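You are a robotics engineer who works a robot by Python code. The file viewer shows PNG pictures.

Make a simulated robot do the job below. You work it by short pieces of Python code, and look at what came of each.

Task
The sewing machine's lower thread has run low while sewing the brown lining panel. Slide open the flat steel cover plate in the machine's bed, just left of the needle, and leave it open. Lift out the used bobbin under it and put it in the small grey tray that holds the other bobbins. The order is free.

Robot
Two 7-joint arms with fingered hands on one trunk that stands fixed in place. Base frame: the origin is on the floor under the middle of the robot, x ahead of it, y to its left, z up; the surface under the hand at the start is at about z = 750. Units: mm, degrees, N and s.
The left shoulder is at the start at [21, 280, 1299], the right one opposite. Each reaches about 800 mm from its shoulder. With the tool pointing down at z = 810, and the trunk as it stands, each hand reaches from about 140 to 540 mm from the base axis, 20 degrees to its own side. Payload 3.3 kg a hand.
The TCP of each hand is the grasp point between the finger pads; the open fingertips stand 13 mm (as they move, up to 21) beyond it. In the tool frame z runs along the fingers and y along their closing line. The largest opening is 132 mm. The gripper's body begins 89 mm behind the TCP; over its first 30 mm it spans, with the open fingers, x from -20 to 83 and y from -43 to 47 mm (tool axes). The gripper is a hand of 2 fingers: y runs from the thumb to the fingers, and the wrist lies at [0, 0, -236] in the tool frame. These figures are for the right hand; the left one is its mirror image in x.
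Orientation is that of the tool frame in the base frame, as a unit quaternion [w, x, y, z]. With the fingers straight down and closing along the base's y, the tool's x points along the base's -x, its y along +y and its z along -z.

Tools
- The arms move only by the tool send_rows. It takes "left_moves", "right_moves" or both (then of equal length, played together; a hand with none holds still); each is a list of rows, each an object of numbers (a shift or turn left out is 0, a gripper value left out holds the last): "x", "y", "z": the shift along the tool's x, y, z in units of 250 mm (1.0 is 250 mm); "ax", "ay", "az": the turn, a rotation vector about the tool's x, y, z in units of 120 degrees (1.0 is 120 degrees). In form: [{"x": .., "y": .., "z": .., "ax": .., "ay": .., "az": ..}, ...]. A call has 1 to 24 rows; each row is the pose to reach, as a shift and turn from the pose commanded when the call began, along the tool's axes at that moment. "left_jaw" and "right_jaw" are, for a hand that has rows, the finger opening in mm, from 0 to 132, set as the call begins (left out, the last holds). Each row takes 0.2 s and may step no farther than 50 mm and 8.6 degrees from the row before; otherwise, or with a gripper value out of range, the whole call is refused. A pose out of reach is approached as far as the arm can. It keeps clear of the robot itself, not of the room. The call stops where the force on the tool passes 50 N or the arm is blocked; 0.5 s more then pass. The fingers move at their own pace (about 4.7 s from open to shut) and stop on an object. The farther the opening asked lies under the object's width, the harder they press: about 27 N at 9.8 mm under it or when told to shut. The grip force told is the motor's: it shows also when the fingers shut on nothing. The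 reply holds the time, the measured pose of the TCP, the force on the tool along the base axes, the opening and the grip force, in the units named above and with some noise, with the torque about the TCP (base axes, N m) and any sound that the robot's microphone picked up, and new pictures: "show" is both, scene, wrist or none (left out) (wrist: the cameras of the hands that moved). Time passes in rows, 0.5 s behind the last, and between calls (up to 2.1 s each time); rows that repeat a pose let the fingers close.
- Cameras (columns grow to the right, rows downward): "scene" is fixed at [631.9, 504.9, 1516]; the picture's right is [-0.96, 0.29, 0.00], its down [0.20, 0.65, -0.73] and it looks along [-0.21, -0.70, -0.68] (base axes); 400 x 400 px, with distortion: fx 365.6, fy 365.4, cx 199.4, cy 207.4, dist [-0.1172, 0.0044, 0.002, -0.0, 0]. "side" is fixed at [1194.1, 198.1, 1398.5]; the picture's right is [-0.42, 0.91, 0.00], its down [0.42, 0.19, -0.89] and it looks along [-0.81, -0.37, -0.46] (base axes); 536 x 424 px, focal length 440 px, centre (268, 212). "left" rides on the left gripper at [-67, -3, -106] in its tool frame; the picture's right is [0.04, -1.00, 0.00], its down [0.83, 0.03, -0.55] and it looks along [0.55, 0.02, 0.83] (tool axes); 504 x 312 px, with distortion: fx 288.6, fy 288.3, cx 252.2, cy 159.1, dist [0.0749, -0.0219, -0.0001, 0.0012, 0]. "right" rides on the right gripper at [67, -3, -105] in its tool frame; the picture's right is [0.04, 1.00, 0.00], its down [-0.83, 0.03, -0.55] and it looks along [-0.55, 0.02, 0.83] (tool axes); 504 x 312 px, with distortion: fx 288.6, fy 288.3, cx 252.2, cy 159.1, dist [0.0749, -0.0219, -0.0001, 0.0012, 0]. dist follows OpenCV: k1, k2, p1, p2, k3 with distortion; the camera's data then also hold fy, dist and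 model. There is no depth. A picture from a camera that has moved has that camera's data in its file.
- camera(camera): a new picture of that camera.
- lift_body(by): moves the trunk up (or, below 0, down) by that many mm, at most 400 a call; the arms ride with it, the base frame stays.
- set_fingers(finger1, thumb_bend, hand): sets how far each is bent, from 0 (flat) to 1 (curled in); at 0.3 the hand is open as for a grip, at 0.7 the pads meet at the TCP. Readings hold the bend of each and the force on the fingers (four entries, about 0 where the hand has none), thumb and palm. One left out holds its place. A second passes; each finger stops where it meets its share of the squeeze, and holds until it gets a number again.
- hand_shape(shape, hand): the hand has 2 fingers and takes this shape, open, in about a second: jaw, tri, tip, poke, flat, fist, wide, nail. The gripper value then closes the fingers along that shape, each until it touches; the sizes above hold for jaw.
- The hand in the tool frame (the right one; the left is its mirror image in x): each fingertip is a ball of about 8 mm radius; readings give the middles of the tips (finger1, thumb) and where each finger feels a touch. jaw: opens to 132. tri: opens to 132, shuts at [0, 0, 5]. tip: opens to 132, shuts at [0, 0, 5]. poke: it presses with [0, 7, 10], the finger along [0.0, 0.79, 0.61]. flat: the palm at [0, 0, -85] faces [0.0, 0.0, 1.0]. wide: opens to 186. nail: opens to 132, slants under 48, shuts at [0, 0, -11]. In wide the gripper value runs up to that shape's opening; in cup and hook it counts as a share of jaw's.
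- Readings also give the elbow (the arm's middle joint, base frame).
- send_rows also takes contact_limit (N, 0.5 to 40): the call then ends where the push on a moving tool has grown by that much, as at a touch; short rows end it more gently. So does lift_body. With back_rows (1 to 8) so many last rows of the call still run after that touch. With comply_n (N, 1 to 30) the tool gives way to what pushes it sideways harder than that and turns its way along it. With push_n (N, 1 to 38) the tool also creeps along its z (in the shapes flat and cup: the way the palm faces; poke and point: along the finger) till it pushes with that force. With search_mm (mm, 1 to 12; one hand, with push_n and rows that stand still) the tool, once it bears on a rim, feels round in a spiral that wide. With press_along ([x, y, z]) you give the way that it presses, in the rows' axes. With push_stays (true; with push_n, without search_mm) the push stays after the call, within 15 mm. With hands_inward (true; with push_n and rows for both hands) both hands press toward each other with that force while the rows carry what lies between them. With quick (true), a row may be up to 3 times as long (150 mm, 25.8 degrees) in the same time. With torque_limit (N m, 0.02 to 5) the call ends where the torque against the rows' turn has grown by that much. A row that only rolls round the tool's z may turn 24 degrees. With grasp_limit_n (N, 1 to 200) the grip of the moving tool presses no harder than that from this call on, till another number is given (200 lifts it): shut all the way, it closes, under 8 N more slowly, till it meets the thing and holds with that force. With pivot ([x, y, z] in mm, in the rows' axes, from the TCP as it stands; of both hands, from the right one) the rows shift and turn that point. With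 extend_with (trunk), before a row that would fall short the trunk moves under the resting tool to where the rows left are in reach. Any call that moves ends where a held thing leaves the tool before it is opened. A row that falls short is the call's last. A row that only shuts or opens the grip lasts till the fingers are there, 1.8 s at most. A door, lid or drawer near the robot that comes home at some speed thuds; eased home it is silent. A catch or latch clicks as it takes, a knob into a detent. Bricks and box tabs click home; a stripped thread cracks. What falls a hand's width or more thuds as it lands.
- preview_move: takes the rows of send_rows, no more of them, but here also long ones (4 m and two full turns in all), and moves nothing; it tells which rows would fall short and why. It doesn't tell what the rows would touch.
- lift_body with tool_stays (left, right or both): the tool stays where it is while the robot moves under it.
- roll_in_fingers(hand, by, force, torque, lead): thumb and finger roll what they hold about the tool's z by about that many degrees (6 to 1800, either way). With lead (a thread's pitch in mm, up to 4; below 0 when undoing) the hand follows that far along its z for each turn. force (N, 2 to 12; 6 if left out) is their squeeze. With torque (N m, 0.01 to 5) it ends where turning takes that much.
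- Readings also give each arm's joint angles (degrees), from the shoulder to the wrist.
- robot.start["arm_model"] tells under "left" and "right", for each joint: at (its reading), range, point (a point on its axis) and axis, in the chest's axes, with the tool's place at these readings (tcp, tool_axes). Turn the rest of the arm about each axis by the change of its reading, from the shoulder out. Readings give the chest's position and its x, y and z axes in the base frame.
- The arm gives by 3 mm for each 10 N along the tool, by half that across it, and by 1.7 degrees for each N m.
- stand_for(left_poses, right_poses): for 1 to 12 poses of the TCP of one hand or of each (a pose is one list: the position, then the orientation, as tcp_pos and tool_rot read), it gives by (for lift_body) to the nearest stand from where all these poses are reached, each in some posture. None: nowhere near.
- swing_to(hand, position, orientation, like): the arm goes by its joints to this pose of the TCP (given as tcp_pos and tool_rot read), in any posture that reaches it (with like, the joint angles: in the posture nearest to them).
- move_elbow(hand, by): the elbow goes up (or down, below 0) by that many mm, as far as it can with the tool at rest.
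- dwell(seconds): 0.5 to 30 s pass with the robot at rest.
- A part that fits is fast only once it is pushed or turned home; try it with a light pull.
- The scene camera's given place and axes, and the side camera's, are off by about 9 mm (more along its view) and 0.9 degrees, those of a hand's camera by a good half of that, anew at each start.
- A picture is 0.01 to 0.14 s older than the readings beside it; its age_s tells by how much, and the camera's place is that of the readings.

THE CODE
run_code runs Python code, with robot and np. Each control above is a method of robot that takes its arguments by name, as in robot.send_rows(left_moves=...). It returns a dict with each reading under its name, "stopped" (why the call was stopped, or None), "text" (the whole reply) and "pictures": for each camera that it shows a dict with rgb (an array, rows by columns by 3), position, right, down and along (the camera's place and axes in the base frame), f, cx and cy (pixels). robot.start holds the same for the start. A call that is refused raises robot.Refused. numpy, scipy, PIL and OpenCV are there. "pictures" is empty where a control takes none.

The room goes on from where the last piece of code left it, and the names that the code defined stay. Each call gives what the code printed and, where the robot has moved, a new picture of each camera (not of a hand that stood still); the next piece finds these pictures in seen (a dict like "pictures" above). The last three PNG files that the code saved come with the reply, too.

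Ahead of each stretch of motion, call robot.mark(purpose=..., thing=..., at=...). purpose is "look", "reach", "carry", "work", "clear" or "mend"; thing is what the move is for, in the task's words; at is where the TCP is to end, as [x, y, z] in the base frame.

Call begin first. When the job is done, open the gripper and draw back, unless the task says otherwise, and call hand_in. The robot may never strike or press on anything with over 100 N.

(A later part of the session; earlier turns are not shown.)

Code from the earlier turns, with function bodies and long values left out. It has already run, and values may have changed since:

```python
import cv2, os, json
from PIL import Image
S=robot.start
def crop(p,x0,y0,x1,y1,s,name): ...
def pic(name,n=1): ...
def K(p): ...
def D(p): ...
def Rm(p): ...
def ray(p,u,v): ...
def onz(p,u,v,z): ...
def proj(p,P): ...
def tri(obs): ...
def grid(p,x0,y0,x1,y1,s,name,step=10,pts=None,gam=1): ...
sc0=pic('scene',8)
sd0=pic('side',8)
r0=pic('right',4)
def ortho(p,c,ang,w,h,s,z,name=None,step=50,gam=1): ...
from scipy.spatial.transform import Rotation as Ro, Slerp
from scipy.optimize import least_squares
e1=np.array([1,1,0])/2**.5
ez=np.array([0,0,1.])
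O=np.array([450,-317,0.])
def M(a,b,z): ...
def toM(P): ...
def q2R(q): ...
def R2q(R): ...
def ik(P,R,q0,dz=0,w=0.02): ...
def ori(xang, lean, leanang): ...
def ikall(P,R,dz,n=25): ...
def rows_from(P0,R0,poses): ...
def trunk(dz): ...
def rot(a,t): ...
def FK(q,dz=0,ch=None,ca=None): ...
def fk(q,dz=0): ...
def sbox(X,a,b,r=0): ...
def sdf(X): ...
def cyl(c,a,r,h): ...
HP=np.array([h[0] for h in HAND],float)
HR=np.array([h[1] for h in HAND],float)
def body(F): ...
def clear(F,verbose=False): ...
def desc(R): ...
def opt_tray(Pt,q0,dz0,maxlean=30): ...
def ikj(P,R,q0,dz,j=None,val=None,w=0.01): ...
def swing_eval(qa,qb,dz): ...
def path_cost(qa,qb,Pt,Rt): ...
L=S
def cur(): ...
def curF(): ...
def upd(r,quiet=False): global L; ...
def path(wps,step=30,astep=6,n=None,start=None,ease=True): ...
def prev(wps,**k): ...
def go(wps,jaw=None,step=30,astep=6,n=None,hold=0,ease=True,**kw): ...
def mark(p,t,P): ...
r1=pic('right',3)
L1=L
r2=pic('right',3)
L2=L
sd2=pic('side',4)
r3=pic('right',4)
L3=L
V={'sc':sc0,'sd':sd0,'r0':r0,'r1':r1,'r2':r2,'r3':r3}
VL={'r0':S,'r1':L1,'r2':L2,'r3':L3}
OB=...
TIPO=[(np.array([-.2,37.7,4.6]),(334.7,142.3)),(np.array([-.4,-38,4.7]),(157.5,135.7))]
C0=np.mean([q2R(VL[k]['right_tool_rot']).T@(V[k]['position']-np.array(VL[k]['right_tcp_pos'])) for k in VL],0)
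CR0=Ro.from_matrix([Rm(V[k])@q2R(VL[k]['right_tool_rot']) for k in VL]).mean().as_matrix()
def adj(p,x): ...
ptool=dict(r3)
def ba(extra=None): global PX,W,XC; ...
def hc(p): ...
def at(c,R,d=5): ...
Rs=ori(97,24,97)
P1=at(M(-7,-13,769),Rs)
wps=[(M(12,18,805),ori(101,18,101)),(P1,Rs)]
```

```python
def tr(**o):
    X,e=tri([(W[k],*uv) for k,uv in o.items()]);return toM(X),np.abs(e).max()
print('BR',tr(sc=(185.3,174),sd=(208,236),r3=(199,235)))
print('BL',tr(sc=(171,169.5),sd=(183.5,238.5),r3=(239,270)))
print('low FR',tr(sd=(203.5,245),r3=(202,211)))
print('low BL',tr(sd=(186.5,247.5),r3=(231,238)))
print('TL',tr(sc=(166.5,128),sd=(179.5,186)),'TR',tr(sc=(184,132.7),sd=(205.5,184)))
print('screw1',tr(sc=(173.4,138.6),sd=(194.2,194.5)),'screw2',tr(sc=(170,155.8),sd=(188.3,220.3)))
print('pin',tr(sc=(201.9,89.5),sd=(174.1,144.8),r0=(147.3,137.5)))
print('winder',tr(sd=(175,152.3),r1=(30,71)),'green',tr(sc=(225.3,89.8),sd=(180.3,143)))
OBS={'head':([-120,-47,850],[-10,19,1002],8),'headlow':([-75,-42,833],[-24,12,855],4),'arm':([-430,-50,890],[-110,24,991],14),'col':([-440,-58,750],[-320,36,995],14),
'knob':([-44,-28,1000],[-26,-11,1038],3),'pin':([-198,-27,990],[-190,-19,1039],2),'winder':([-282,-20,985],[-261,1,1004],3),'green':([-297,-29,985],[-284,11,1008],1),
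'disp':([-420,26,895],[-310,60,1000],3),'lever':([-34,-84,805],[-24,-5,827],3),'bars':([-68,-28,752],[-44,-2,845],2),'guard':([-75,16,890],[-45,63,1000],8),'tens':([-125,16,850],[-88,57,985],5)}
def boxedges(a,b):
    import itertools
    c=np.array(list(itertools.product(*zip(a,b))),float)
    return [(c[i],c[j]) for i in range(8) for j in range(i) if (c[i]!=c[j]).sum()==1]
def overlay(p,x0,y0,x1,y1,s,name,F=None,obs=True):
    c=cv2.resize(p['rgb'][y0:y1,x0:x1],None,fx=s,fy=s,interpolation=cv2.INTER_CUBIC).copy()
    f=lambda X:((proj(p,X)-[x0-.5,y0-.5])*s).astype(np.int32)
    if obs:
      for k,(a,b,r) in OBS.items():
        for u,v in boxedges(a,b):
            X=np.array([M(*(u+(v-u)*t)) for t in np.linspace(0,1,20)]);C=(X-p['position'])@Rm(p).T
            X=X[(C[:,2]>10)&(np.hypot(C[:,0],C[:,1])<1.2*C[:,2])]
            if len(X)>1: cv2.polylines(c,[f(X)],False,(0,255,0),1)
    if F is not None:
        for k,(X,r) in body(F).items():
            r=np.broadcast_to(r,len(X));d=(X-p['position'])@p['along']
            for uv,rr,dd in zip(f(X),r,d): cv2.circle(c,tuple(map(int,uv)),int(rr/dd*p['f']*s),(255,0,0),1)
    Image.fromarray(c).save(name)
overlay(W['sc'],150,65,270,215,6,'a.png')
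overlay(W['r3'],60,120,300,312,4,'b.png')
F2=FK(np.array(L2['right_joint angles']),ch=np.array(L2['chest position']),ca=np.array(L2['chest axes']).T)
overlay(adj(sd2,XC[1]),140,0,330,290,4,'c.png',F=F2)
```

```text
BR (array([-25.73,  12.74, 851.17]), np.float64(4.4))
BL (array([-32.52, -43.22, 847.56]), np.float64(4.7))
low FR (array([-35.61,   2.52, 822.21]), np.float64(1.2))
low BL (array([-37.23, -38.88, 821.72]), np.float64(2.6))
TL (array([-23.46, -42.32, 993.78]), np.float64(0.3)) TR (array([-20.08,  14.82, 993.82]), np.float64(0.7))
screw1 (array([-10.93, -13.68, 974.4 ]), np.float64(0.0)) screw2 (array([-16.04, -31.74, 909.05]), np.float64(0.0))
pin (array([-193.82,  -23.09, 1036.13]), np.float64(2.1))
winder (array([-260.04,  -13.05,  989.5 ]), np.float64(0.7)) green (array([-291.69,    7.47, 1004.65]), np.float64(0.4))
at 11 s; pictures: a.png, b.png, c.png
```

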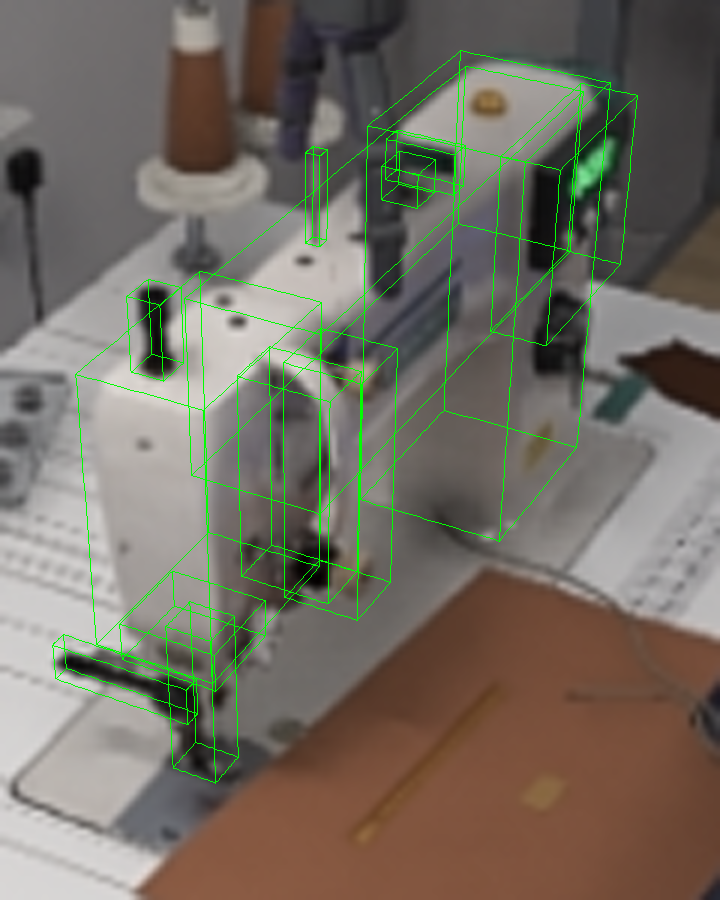

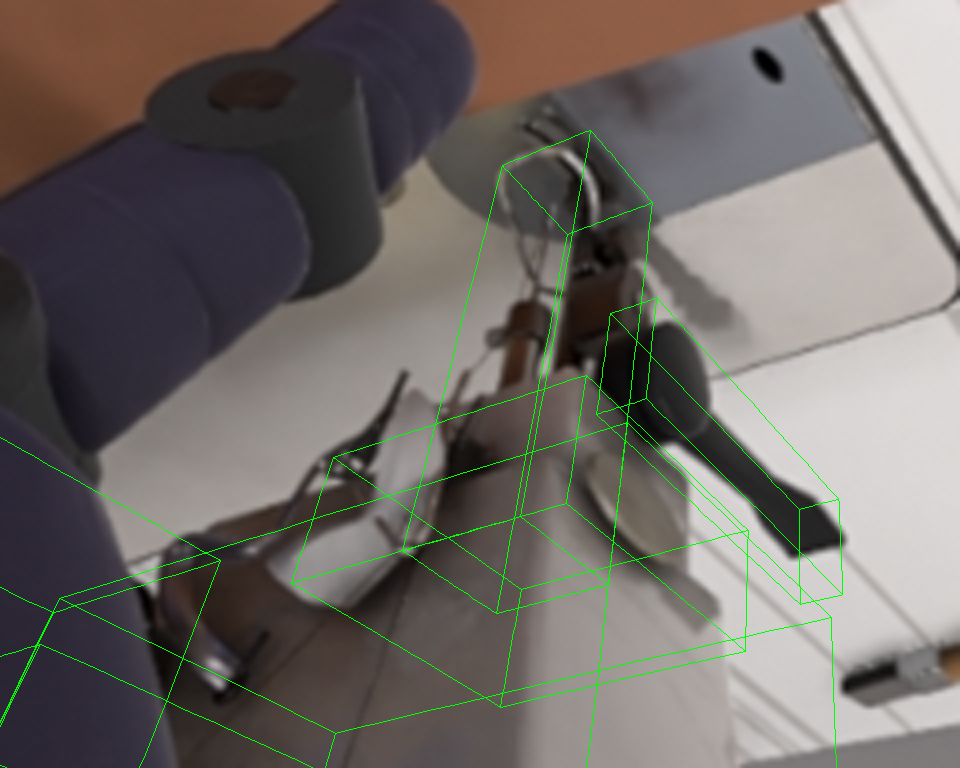

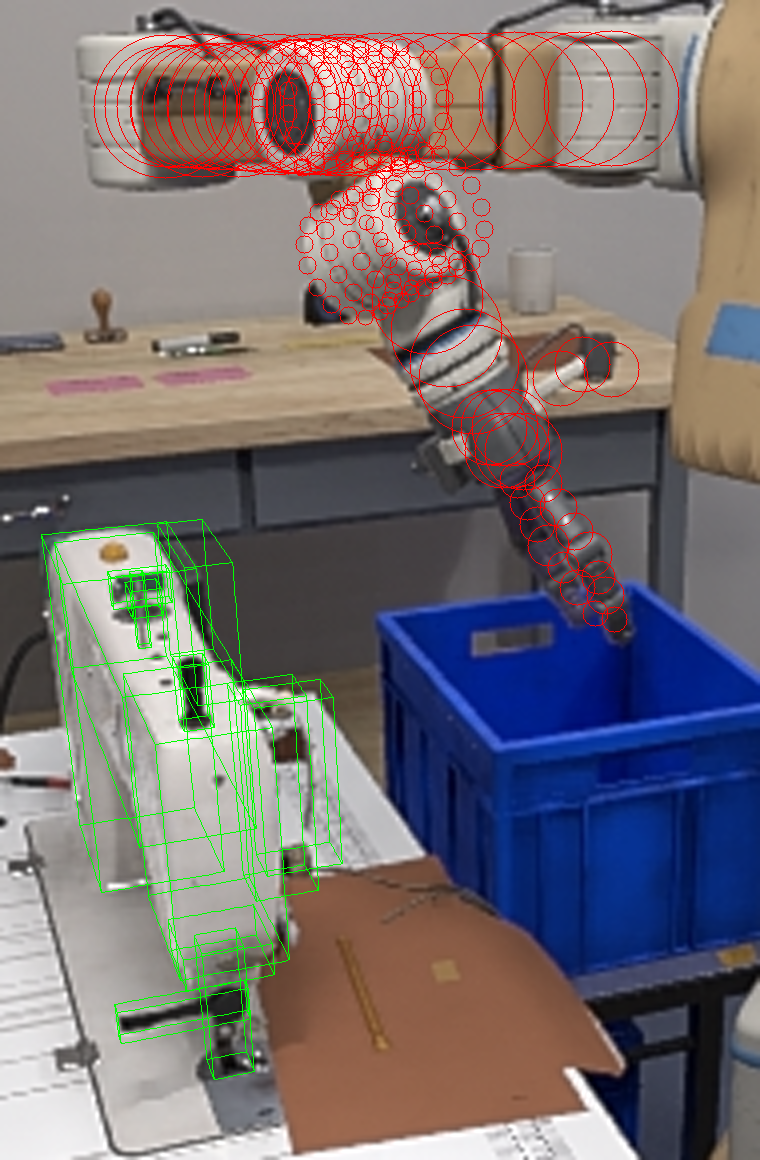

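```python
OBS['head']=([-120,-46,890],[-12,18,1002],8);OBS['headmid']=([-120,-45,842],[-18,17,905],8);OBS['headlow']=([-75,-41,819],[-33,6,855],4)
OBS['winder']=([-272,-24,985],[-249,-2,1008],3)
def sethand(w):
    global HP,HR
    H=[([0,0,z],31) for z in (-200,-180,-160,-150)]+[([0,y,z],23) for y in(-24,0,24) for z in(-120,-105)]+[([x,-3,z],16) for x,z in((45,-125),(60,-125),(72,-114))]+[([-26,-33,-112],14)]
    for sg in(-1,1):
        k=w/2+8
        H+=[([0,sg*y,z],r) for y,z,r in((27,-85,11),(24+k*.3,-70,11),(22+k*.6,-55,11),(20+k*.85,-40,13),(15+k,-27,10),(10+k,-15,11),(k,5,8.5))]
    HP=np.array([h[0] for h in H],float);HR=np.array([h[1] for h in H],float)
def hclear(P,R):
    d,i=sdf(P+HP@R.T);d=d-HR;j=d.argmin();return round(float(d[j])),list(OBS)[i[j]],HP[j].round().tolist()
sethand(0)
for la in (70,85,100):
  for lean in (26,32):
    Rs=ori(la,lean,la);print(la,lean,hclear(at(M(-6,-13,758.5),Rs),Rs))
    for c in (M(-6,-13,758.5),M(52,-13,758.5)):
        q,e=ikj(at(c,Rs),Rs,np.array(L['right_joint angles']),-140,4,-83);print('    ',q.round(),round(e,1),clear(FK(q,-140)).round())
    prev([(M(16,18,805),ori(98,20,98)),(at(M(-6,-13,758),Rs),Rs),(at(M(52,-13,758),Rs),Rs)])
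```

```text
70 26 (15, 'headmid', [-26.0, -33.0, -112.0])
     [  83.   -2. -133.   31.  -83.   18.  144.] 0.0 [ 91.  78. 110.  50.  15.]
     [  83.  -10. -147.   24.  -76.   31.  148.] 21.1 [110. 104. 144.  83.  51.]
right hand would fall short: row 10, 11 (row 10: joint 3, 5 at its end (1 is at the shoulder); short by 30.0 mm and 0.0 degrees; another posture of the arm reaches the last pose; with extend_with the robot looks for a place from which the rows are in reach)
70 32 (26, 'bars', [0.0, -8.0, 5.0])
     [  80.   -9. -147.   24.  -83.   28.  145.] 6.8 [ 99.  91. 131.  64.  23.]
     [  82.  -13. -147.   23.  -79.   28.  148.] 32.9 [115. 111. 155.  92.  55.]
right hand would fall short: row 10, 11, 12 (row 10: joint 3, 5 at its end (1 is at the shoulder); short by 16.0 mm and 2.0 degrees; another posture of the arm reaches the last pose; with extend_with the robot looks for a place from which the rows are in reach)
85 26 (7, 'headmid', [-26.0, -33.0, -112.0])
     [  86.    8. -121.   54.  -83.   -1.  143.] 0.0 [89. 68. 95. 43.  7.]
     [  81.  -12. -147.   21.  -76.   28.  135.] 5.1 [113. 109. 152.  92.  52.]
right hand would fall short: row 9 (row 9: joint 3 at its end (1 is at the shoulder); short by 8.0 mm and 0.0 degrees; another posture of the arm reaches the last pose; with extend_with the robot looks for a place from which the rows are in reach)
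85 32 (19, 'headmid', [-26.0, -33.0, -112.0])
     [  85.   -0. -130.   47.  -83.    5.  144.] 0.0 [ 94.  82. 120.  64.  19.]
     [  80.  -15. -147.   21.  -79.   23.  136.] 14.1 [120. 118. 164. 103.  57.]
right hand would fall short: row 9, 10 (row 9: joint 3, 5 at its end (1 is at the shoulder); short by 13.0 mm and 0.0 degrees; another posture of the arm reaches the last pose; with extend_with the robot looks for a place from which the rows are in reach)
100 26 (0, 'headmid', [-26.0, -33.0, -112.0])
     [  86.   15. -115.   69.  -83.  -13.  137.] 0.0 [90. 58. 79. 36. -0.]
     [  82.    0. -113.   38.  -83.  -10.  122.] 0.0 [ 89.  84. 122.  85.  46.]
every row is in reach
100 32 (12, 'headmid', [-26.0, -33.0, -112.0])
     [  87.    8. -123.   66.  -83.  -11.  142.] 0.0 [ 91.  69. 103.  57.  12.]
     [  81.   -7. -122.   31.  -83.   -6.  123.] 0.0 [103. 102. 146. 104.  56.]
every row is in reach
at 11 s; pictures: scene, side
```

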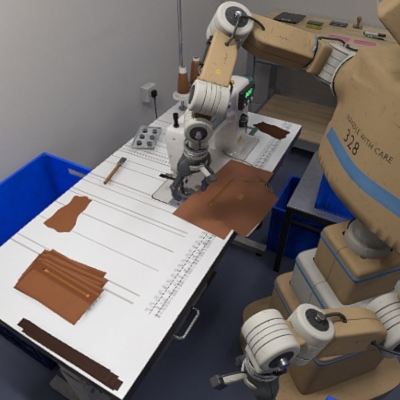

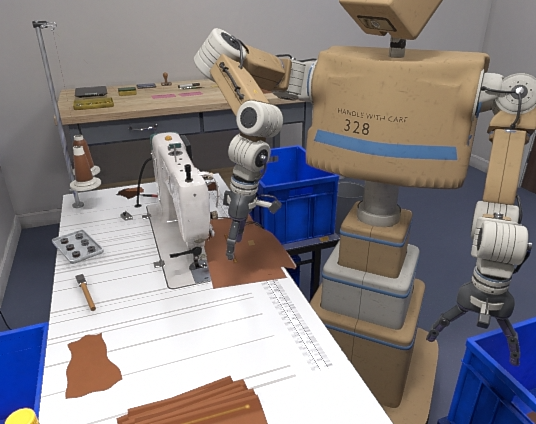

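```python
Rs=ori(99,32,99)
P1=at(M(-5,-13,767),Rs)
wps=[(M(18,20,803),ori(101,24,101)),(P1,Rs)]
print([hclear(P,R)[0] for P,R in path(wps,n=11)])
mark('reach','steel cover plate',at(M(-5,-13,758.5),Rs))
r=go(wps,jaw=0,n=11)
r4=pic('right',3);L4=L
grid(r4,130,60,390,230,4,'a.png',pts=proj(hc(r4),[PX['notch'],PX['panelcorner'],PX['platecorner']]))
```

```text
[35, 36, 36, 36, 34, 31, 27, 22, 17, 14, 13]
t 14.2 stop None M [ -2.9  -9.4 771.9] ori [99.  32.  99.1] F [-0.4, 0.5, 0.2] w 0.0 g 3.0
   q [96.6, 4.2, -137.6, 73.6, -73.5, 1.2, 150.6] elbow [ -67.32  118.51 1162.4 ] chest [12.7, 1.4, 1158.1] tips [[-0.1, 7.1, 5.4], [-0.5, -5.6, 4.4]]
    {'upper': (126.8, 'guard'), 'fore': (94.2, 'guard'), 'j5': (119.8, 'head'), 'j6': (59.9, 'head'), 'hand': (15.7, 'headmid')}
at 14 s; pictures: scene, right, side, a.png
```

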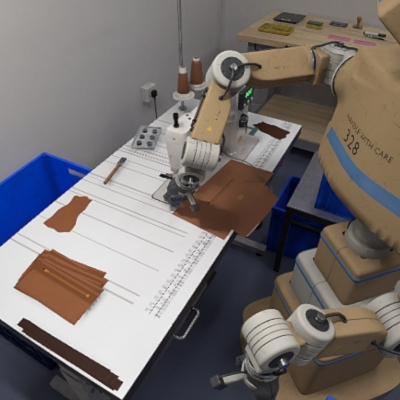

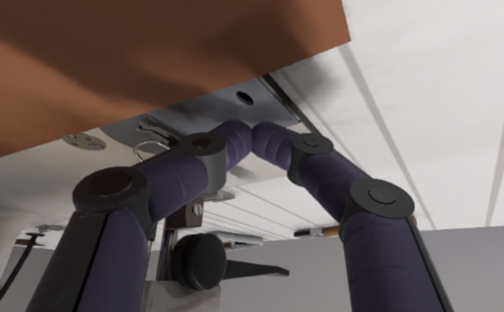

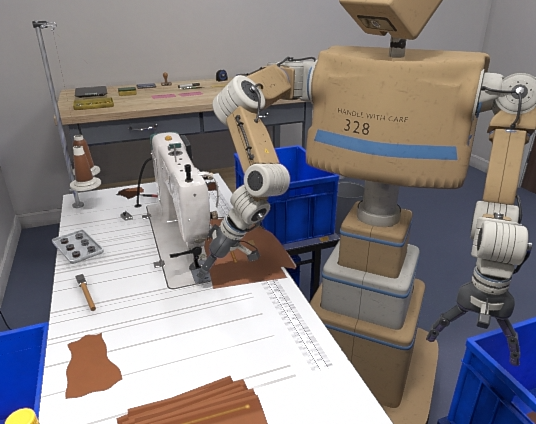

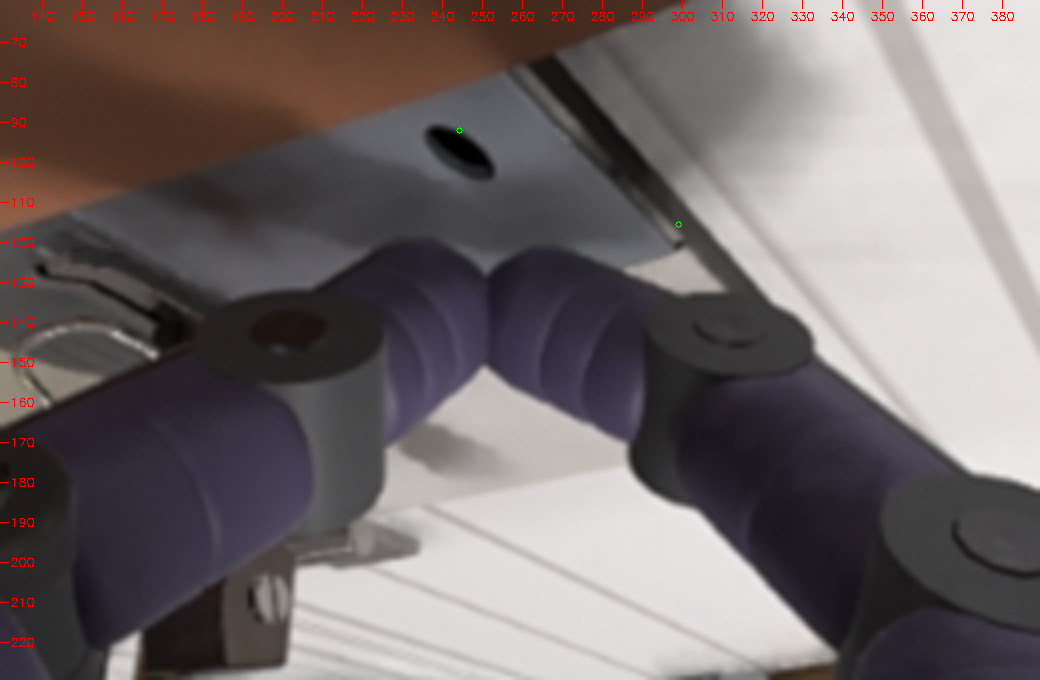

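```python
P,R=cur()
r=go([(P+[0,0,-12],R)],n=5,ease=False,contact_limit=3)
print(r['text'])
r5=pic('right',3);L5=L
grid(r5,130,60,390,230,4,'a.png')
```

```text
t 15.6 stop stopped in row 5 (right hand): the force on the tool changed by as much as was asked; the commanded pose now lies on the row's line, as far along as the tool got M [ -3.61 -11.24 766.4 ] ori [99.  32.  99.1] F [-0.5, -0.1, 0.6] w 0.0 g 26.8
   q [95.7, 4.0, -137.8, 72.3, -73.1, 0.9, 150.1] elbow [ -66.19  118.23 1157.6 ] chest [12.7, 1.4, 1158.0] tips [[-0.1, 6.0, 4.7], [-0.2, -3.7, 3.2]]
    {'upper': (122.5, 'guard'), 'fore': (90.7, 'guard'), 'j5': (117.3, 'head'), 'j6': (59.2, 'head'), 'hand': (14.6, 'headmid')}
t: 15.6
left_tcp_pos: [455.1, 280.7, 770.8]
left_tool_rot: [-0.002, -0.001, 1.0, 0.0]
left_wrist_force: [0.2, -0.7, 0.1]
left_torque: [0.01, -0.01, -0.01]
left_grip_width: 131.9
left_gripper_force: 0.0
left_shape: jaw
left_bend: [0.3, 0.3]
left_finger forces: [0.0, 0.1, 0.0, 0.0, 0.0, 0.0]
left_fingertips: [[0.2, 73.7, 5.0], [-1.0, -75.1, 5.4]]
left_joint angles: [31.6, 1.5, -3.4, 86.3, 6.9, -115.6, 86.0]
left_elbow: [195.2, 283.2, 921.4]
right_tcp_pos: [455.4, -327.5, 766.4]
right_tool_rot: [0.21, 0.624, 0.731, -0.179]
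right_wrist_force: [-0.5, -0.1, 0.6]
right_torque: [0.03, -0.05, 0.0]
right_grip_width: 0.0
right_gripper_force: 26.8
right_shape: jaw
right_bend: [0.71, 0.72]
right_finger forces: [0.1, 0.0, 0.0, 0.0, 0.1, 0.0]
right_fingertips: [[-0.1, 6.0, 4.7], [-0.2, -3.7, 3.2]]
right_joint angles: [95.7, 4.0, -137.8, 72.3, -73.1, 0.9, 150.1]
right_elbow: [319.6, -280.2, 1157.6]
right joints allow a turn about the tool's z of: [30.0, -320.0]
trunk travel left (down, up): [-440.0, 321.0]
chest position: [12.7, 1.4, 1158.0]
chest axes: [[0.9992, 0.0, -0.0409], [0.0, 1.0, -0.0001], [0.0409, 0.0001, 0.9992]]
stopped in row 5 (right hand): the force on the tool changed by as much as was asked; the commanded pose now lies on the row's line, as far along as the tool got
at 16 s; pictures: scene, right, side, a.png
```

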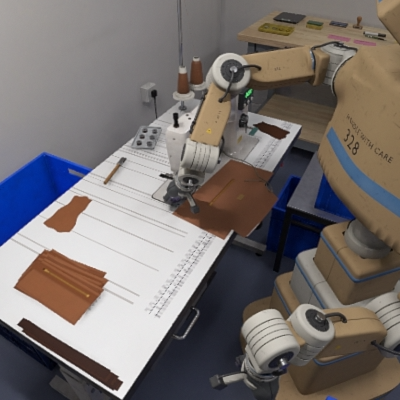

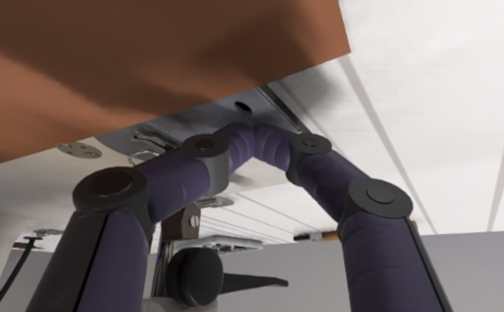

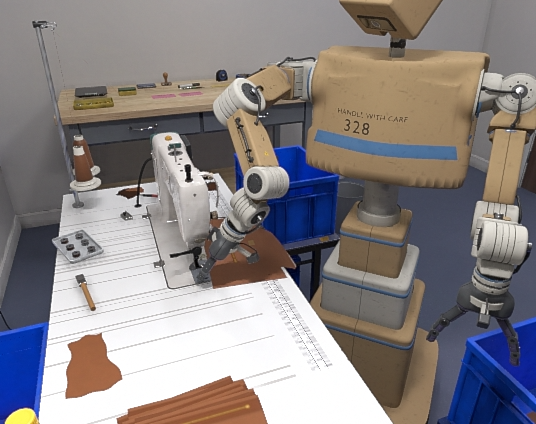

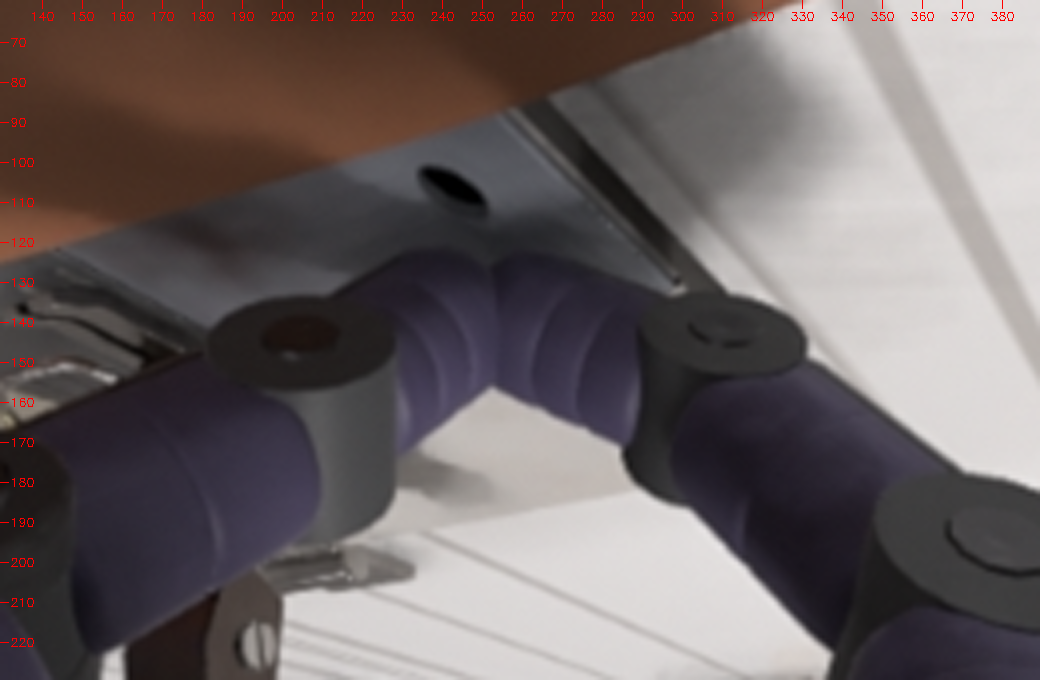

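```python
P,R=cur();Pc=P.copy()
mark('work','steel cover plate',P+55*e1)
ds=[0,0,0,0,1,3,6,10,14,18,22,26,30,34,38,42,45]
r=upd(robot.send_rows(right_moves=rows_from(P,R,[(P+d*e1,R) for d in ds]),push_n=7,press_along=[float(x) for x in R.T@-ez],push_stays=True))
print(r['text'].split('right_tcp_pos')[1])
r6=pic('right',3);L6=L
grid(r6,0,0,504,312,2,'a.png',step=20)
grid(pic('side',4),150,235,250,320,9,'b.png')
```

```text
t 19.4 stop None M [ 41.51 -11.1  764.7 ] ori [99.2 32.1 99.3] F [-0.6, 0.2, 7.0] w 0.0 g 26.7
   q [91.1, -6.0, -140.6, 51.5, -73.8, 9.1, 141.3] elbow [ -36.77  155.56 1128.8 ] chest [12.4, 1.9, 1158.5] tips [[-0.1, 6.0, 4.7], [0.3, -2.7, 3.3]]
    {'upper': (121.9, 'guard'), 'fore': (113.7, 'guard'), 'j5': (156.4, 'head'), 'j6': (97.0, 'head'), 'hand': (46.6, 'head')}
: [487.2, -295.5, 764.7]
right_tool_rot: [0.211, 0.623, 0.732, -0.179]
right_wrist_force: [-0.6, 0.2, 7.0]
right_still pressing with: 7
right_torque: [0.0, 0.0, 0.01]
right_grip_width: 0.0
right_gripper_force: 26.7
right_shape: jaw
right_bend: [0.71, 0.72]
right_finger forces: [0.0, 0.0, 0.0, 0.0, 0.0, 0.0]
right_fingertips: [[-0.1, 6.0, 4.7], [0.3, -2.7, 3.3]]
right_joint angles: [91.1, -6.0, -140.6, 51.5, -73.8, 9.1, 141.3]
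right_elbow: [314.0, -233.0, 1128.8]
right joints allow a turn about the tool's z of: [40.0, -310.0]
trunk travel left (down, up): [-440.0, 321.0]
chest position: [12.4, 1.9, 1158.5]
chest axes: [[0.9992, -0.0001, -0.0403], [0.0, 1.0, -0.0007], [0.0403, 0.0007, 0.9992]]
at 19 s; pictures: scene, right, side, a.png, b.png
```

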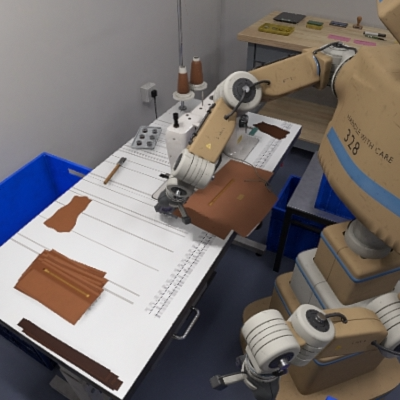

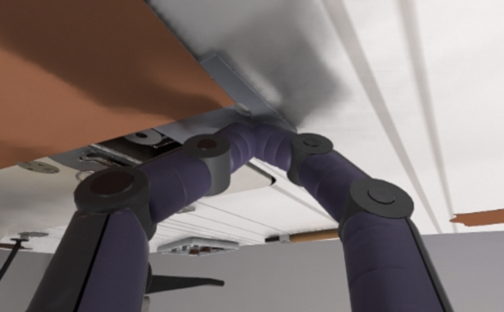

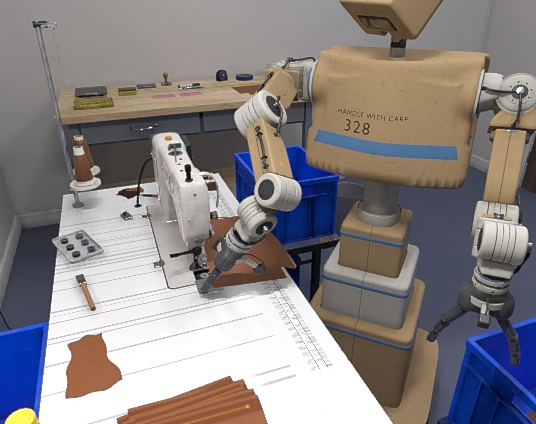

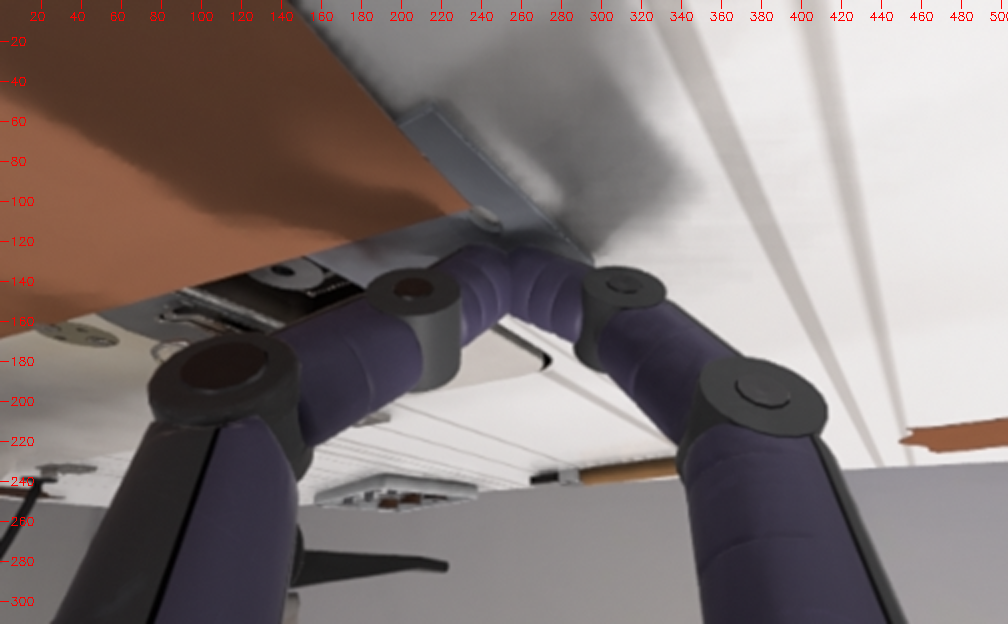

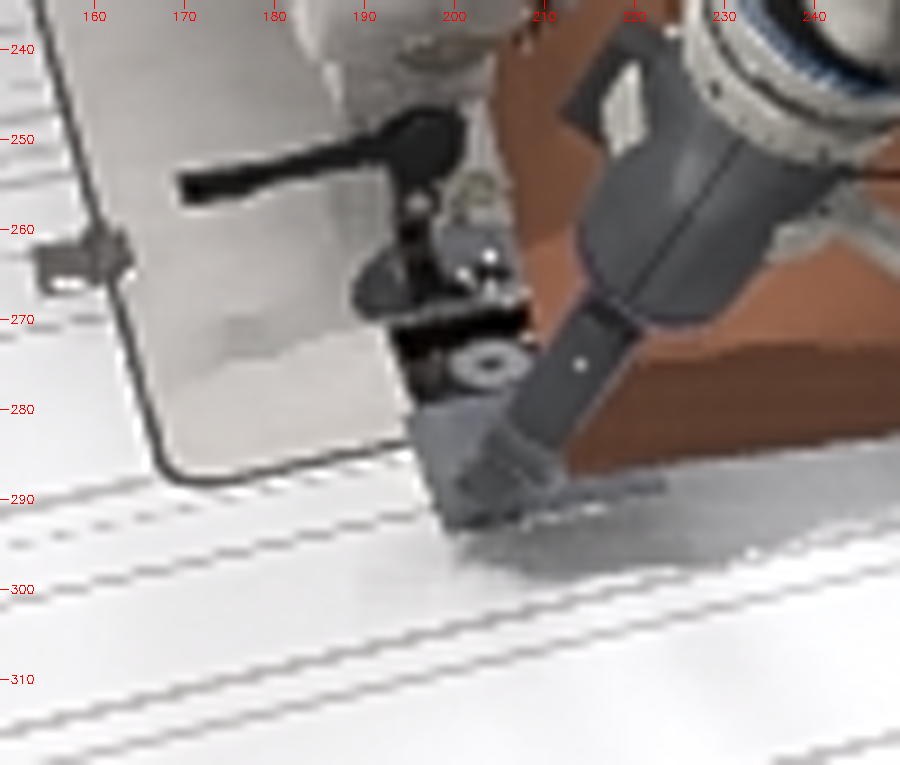

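```python
P,R=cur()
ds=[2,4,6,8,10,12,14,16]
rows=rows_from(P,R,[(P+d*e1,R) for d in ds])
print(robot.preview_move(right_moves=rows)['text'].split('\n')[0])
r=upd(robot.send_rows(right_moves=rows,push_n=7,press_along=[float(x) for x in R.T@-ez],push_stays=True,contact_limit=4))
r7=pic('right',3);L7=L
grid(r7,60,40,320,210,4,'a.png')
grid(pic('side',4),150,235,250,320,9,'b.png')
```

```text
every row is in reach
t 21.2 stop stopped in row 7 (right hand): the force on the tool changed by as much as was asked; the commanded pose now lies on the row's line, as far along as the tool got M [ 51.34 -12.16 765.3 ] ori [98.8 32.4 98.7] F [0.5, 0.6, 2.8] w 0.0 g 26.8
   q [89.7, -8.6, -142.2, 45.9, -74.1, 11.6, 139.0] elbow [ -29.7   165.75 1125.7 ] chest [13.6, 0.9, 1157.9] tips [[-0.1, 6.0, 4.7], [0.3, -2.7, 3.3]]
    {'upper': (122.2, 'guard'), 'fore': (117.5, 'guard'), 'j5': (164.2, 'head'), 'j6': (104.6, 'head'), 'hand': (54.0, 'head')}
at 21 s; pictures: scene, right, side, a.png, b.png
```

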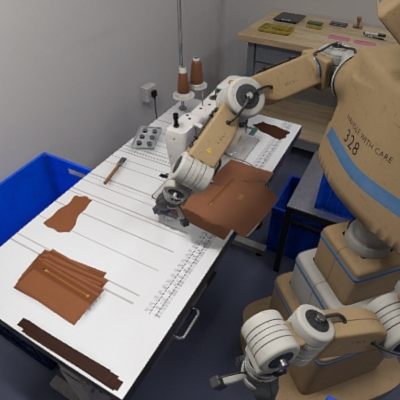

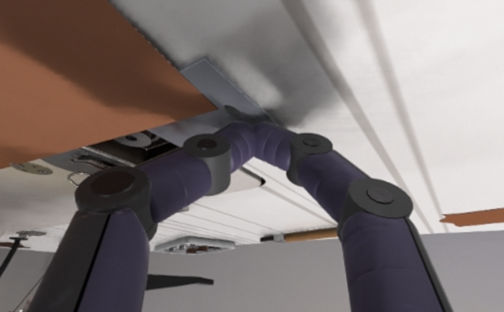

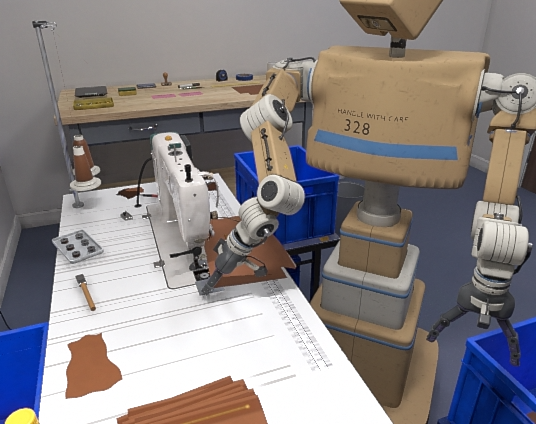

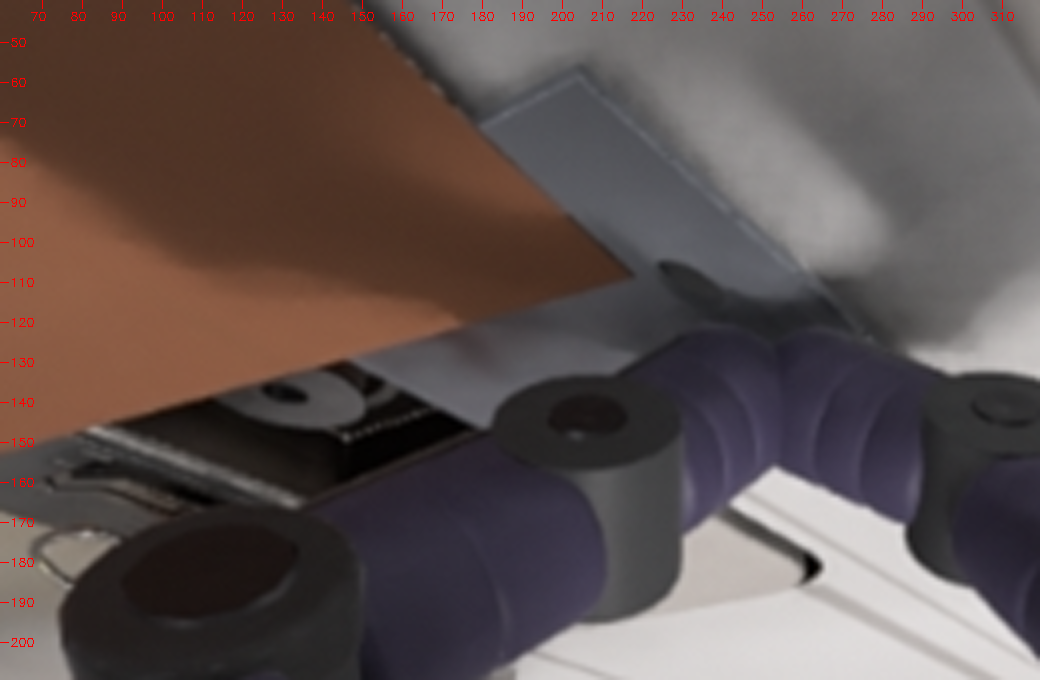

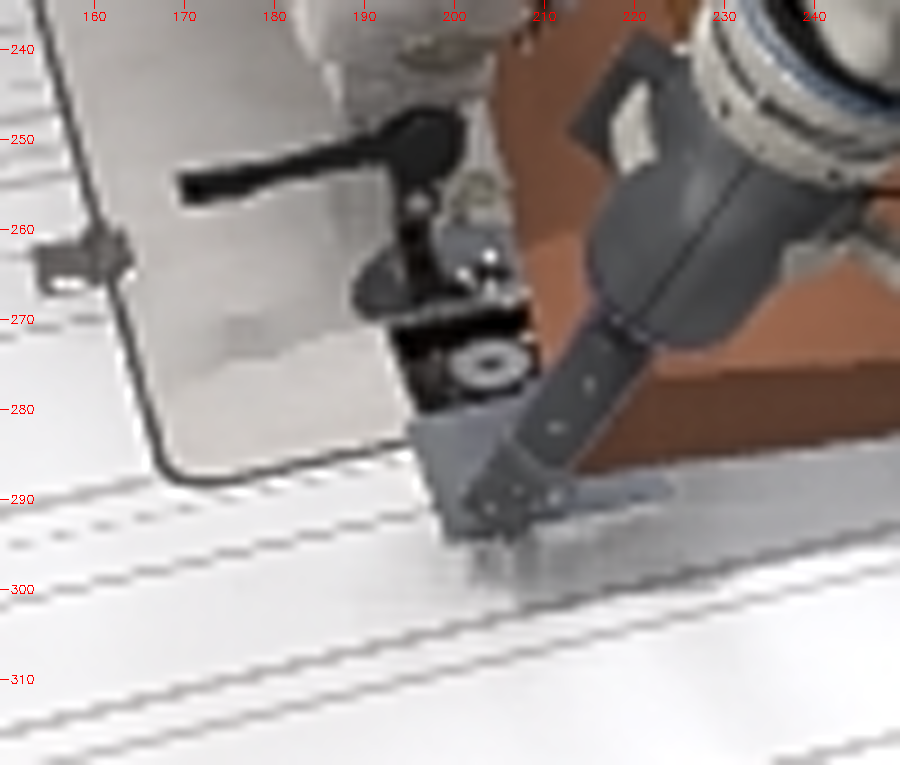

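```python
P,R=cur();sethand(44)
Ph,Rh=M(14,12,790),ori(88,20,88)
wps=[(P+[0,0,12],R),(Ph,Rh)]
print([hclear(P_,R_)[0] for P_,R_ in path(wps,n=8)]);prev(wps)
mark('reach','used bobbin',Ph)
r=go(wps,jaw=44,n=8)
r8=pic('right',6);L8=L;sd8=pic('side',8);sc8=pic('scene',8)
grid(r8,170,80,330,200,6,'a.png',gam=.6)
grid(sd8,180,255,235,305,16,'b.png',gam=.6)
```

```text
[48, 46, 44, 40, 33, 26, 21, 20]
every row is in reach
t 23.4 stop None M [ 14.42  10.47 791.7 ] ori [88.1 19.6 88.3] F [0.5, -0.4, 0.1] w 43.1 g 0.1
   q [98.8, 11.7, -126.6, 72.9, -75.3, 7.0, 152.0] elbow [ -94.61   93.34 1178.9 ] chest [12.1, -0.1, 1158.9] tips [[0.0, 29.4, 5.8], [0.3, -30.8, 5.6]]
    {'upper': (137.4, 'guard'), 'fore': (102.9, 'knob'), 'j5': (117.0, 'head'), 'j6': (47.4, 'head'), 'hand': (20.3, 'head')}
at 23 s; pictures: scene, right, side, a.png, b.png
```

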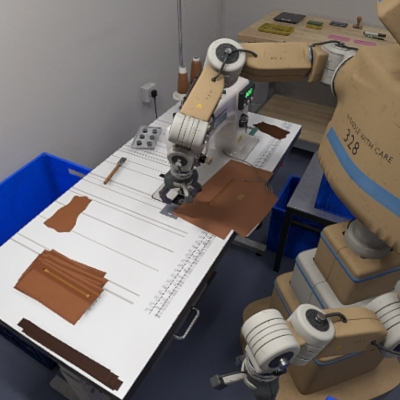

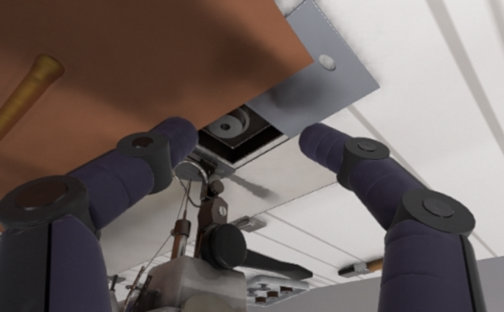

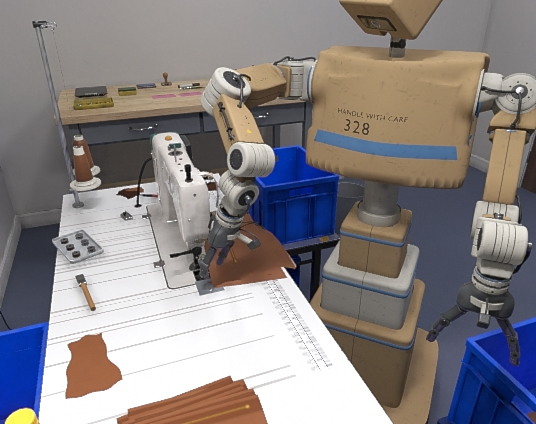

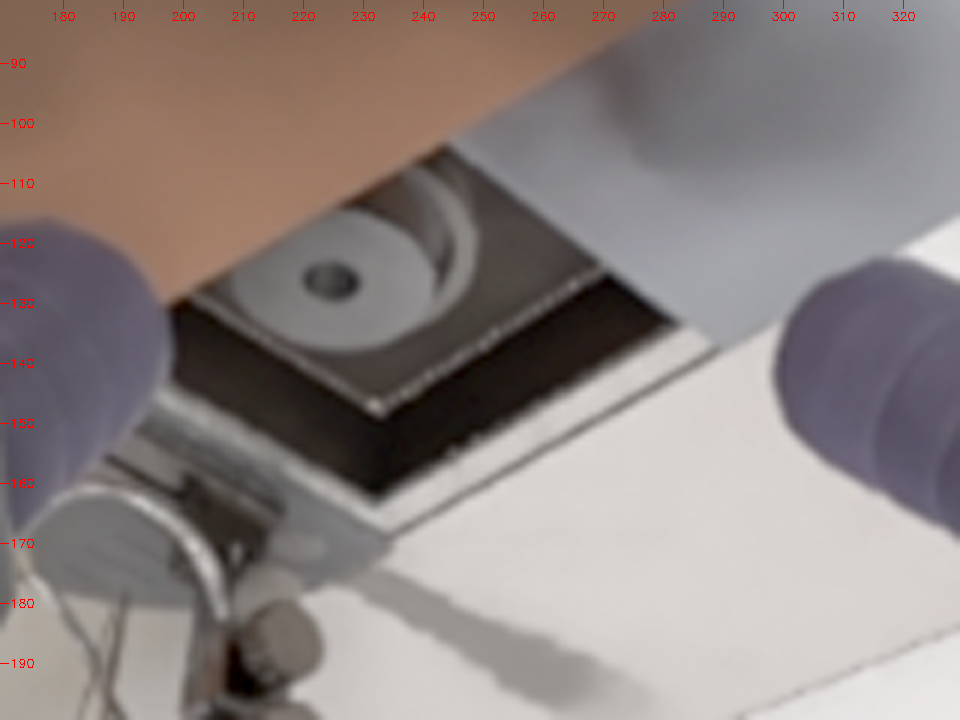

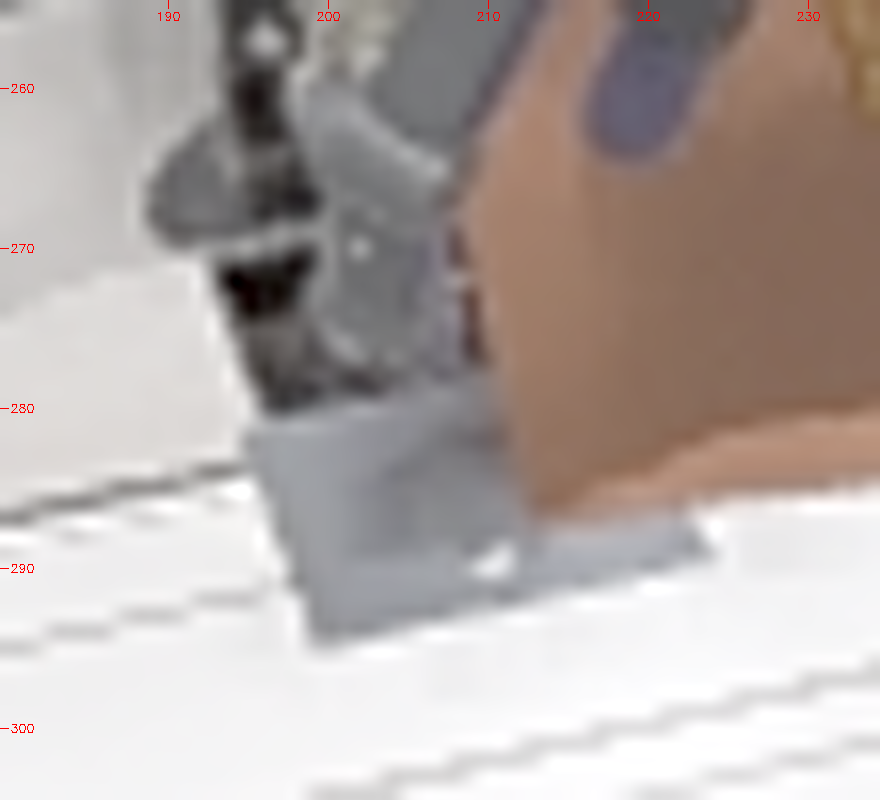

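```python
grid(r8,170,20,400,200,4,'a.png',gam=.8)
grid(r6,60,90,260,190,5,'b.png',gam=.6)
V.update(r4=r4,r5=r5,r6=r6,r7=r7,r8=r8)
OB['notch'].update(r4=(244.5,97.4),r5=(242.7,107))
OB['platecorner'].update(r4=(299.3,121),r5=(299.3,130.5))
OB['panelcorner'].update(r4=(350.5,41),r5=(350,52),r6=(235,104),r7=(218,108.3),r8=(313.5,61))
OB['bob']=dict(sd=(204.2,275),r6=(141,134.5),r7=(130.7,137.3),r8=(224.4,126.4))
OB['notch2']=dict(sd=(210.2,289.3),r7=(233,110),r8=(327,62.5))
OB['disc'].update(r4=(85,141.5),r5=(79.5,150))
ba()
```

```text
cost 23.935218339571364 264
[[ 2.93  0.44 17.55 -0.29  0.33  0.03]
 [-4.4  -1.51  5.46  0.19  0.05 -0.28]
 [ 0.69  0.92  3.92  0.42 -0.44  0.17]]
[[-0.1   0.29 -0.05 -0.    0.03 -0.05]
 [ 0.1  -0.16 -0.25 -0.01 -0.06  0.06]
 [ 0.3   0.38  0.    0.12 -0.11  0.04]
 [-0.04  0.42  0.04  0.06  0.04 -0.01]
 [-0.14 -0.11  0.11 -0.01  0.01  0.  ]
 [ 0.55  0.39  0.16  0.   -0.03 -0.04]
 [-0.08 -0.47 -0.32 -0.02  0.03  0.02]
 [-0.31 -0.05 -0.01 -0.01  0.02 -0.01]
 [-0.25 -0.91  0.03 -0.06  0.02  0.01]]
notch [ -1.74  -5.22 752.14] 0.3
panelcorner [ 44.54   0.77 751.64] 0.7
panelcorner2 [ 65.23 182.04 749.64] 0.4
platecorner [  9.99 -35.66 751.9 ] 0.6
zipend [-45.59  81.99 752.5 ] 0.8
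disc [-101.32    8.25  752.82] 0.4
brushend [  28.48 -267.56  756.97] 0.7
knobtop [ -35.24  -19.34 1037.79] 0.4
dot1 [-103.67  -24.51 1000.93] 0.2
dot2 [ -88.68   -8.51 1001.  ] 0.2
dot3 [-173.68  -18.45  990.92] 0.2
dot4 [-208.49   -8.42  990.59] 0.2
b1 [-303.26 -338.64  761.89] 0.2
b4 [-316.   -300.32  762.22] 0.1
b5 [-273.39 -284.38  762.81] 0.2
b2 [-262.65 -323.27  761.66] 0.1
b3 [-219.69 -306.68  761.89] 0.1
b6 [-232.52 -268.71  761.31] 0.1
lamp [-26.92  -9.72 845.62] 0.2
leverend [-28.8  -82.41 818.75] 0.7
hub [-25.74 -16.07 817.65] 0.1
bob [-24.74  -5.22 743.74] 0.5
notch2 [ 48.    -5.33 750.33] 0.6
at 23 s; pictures: a.png, b.png
```

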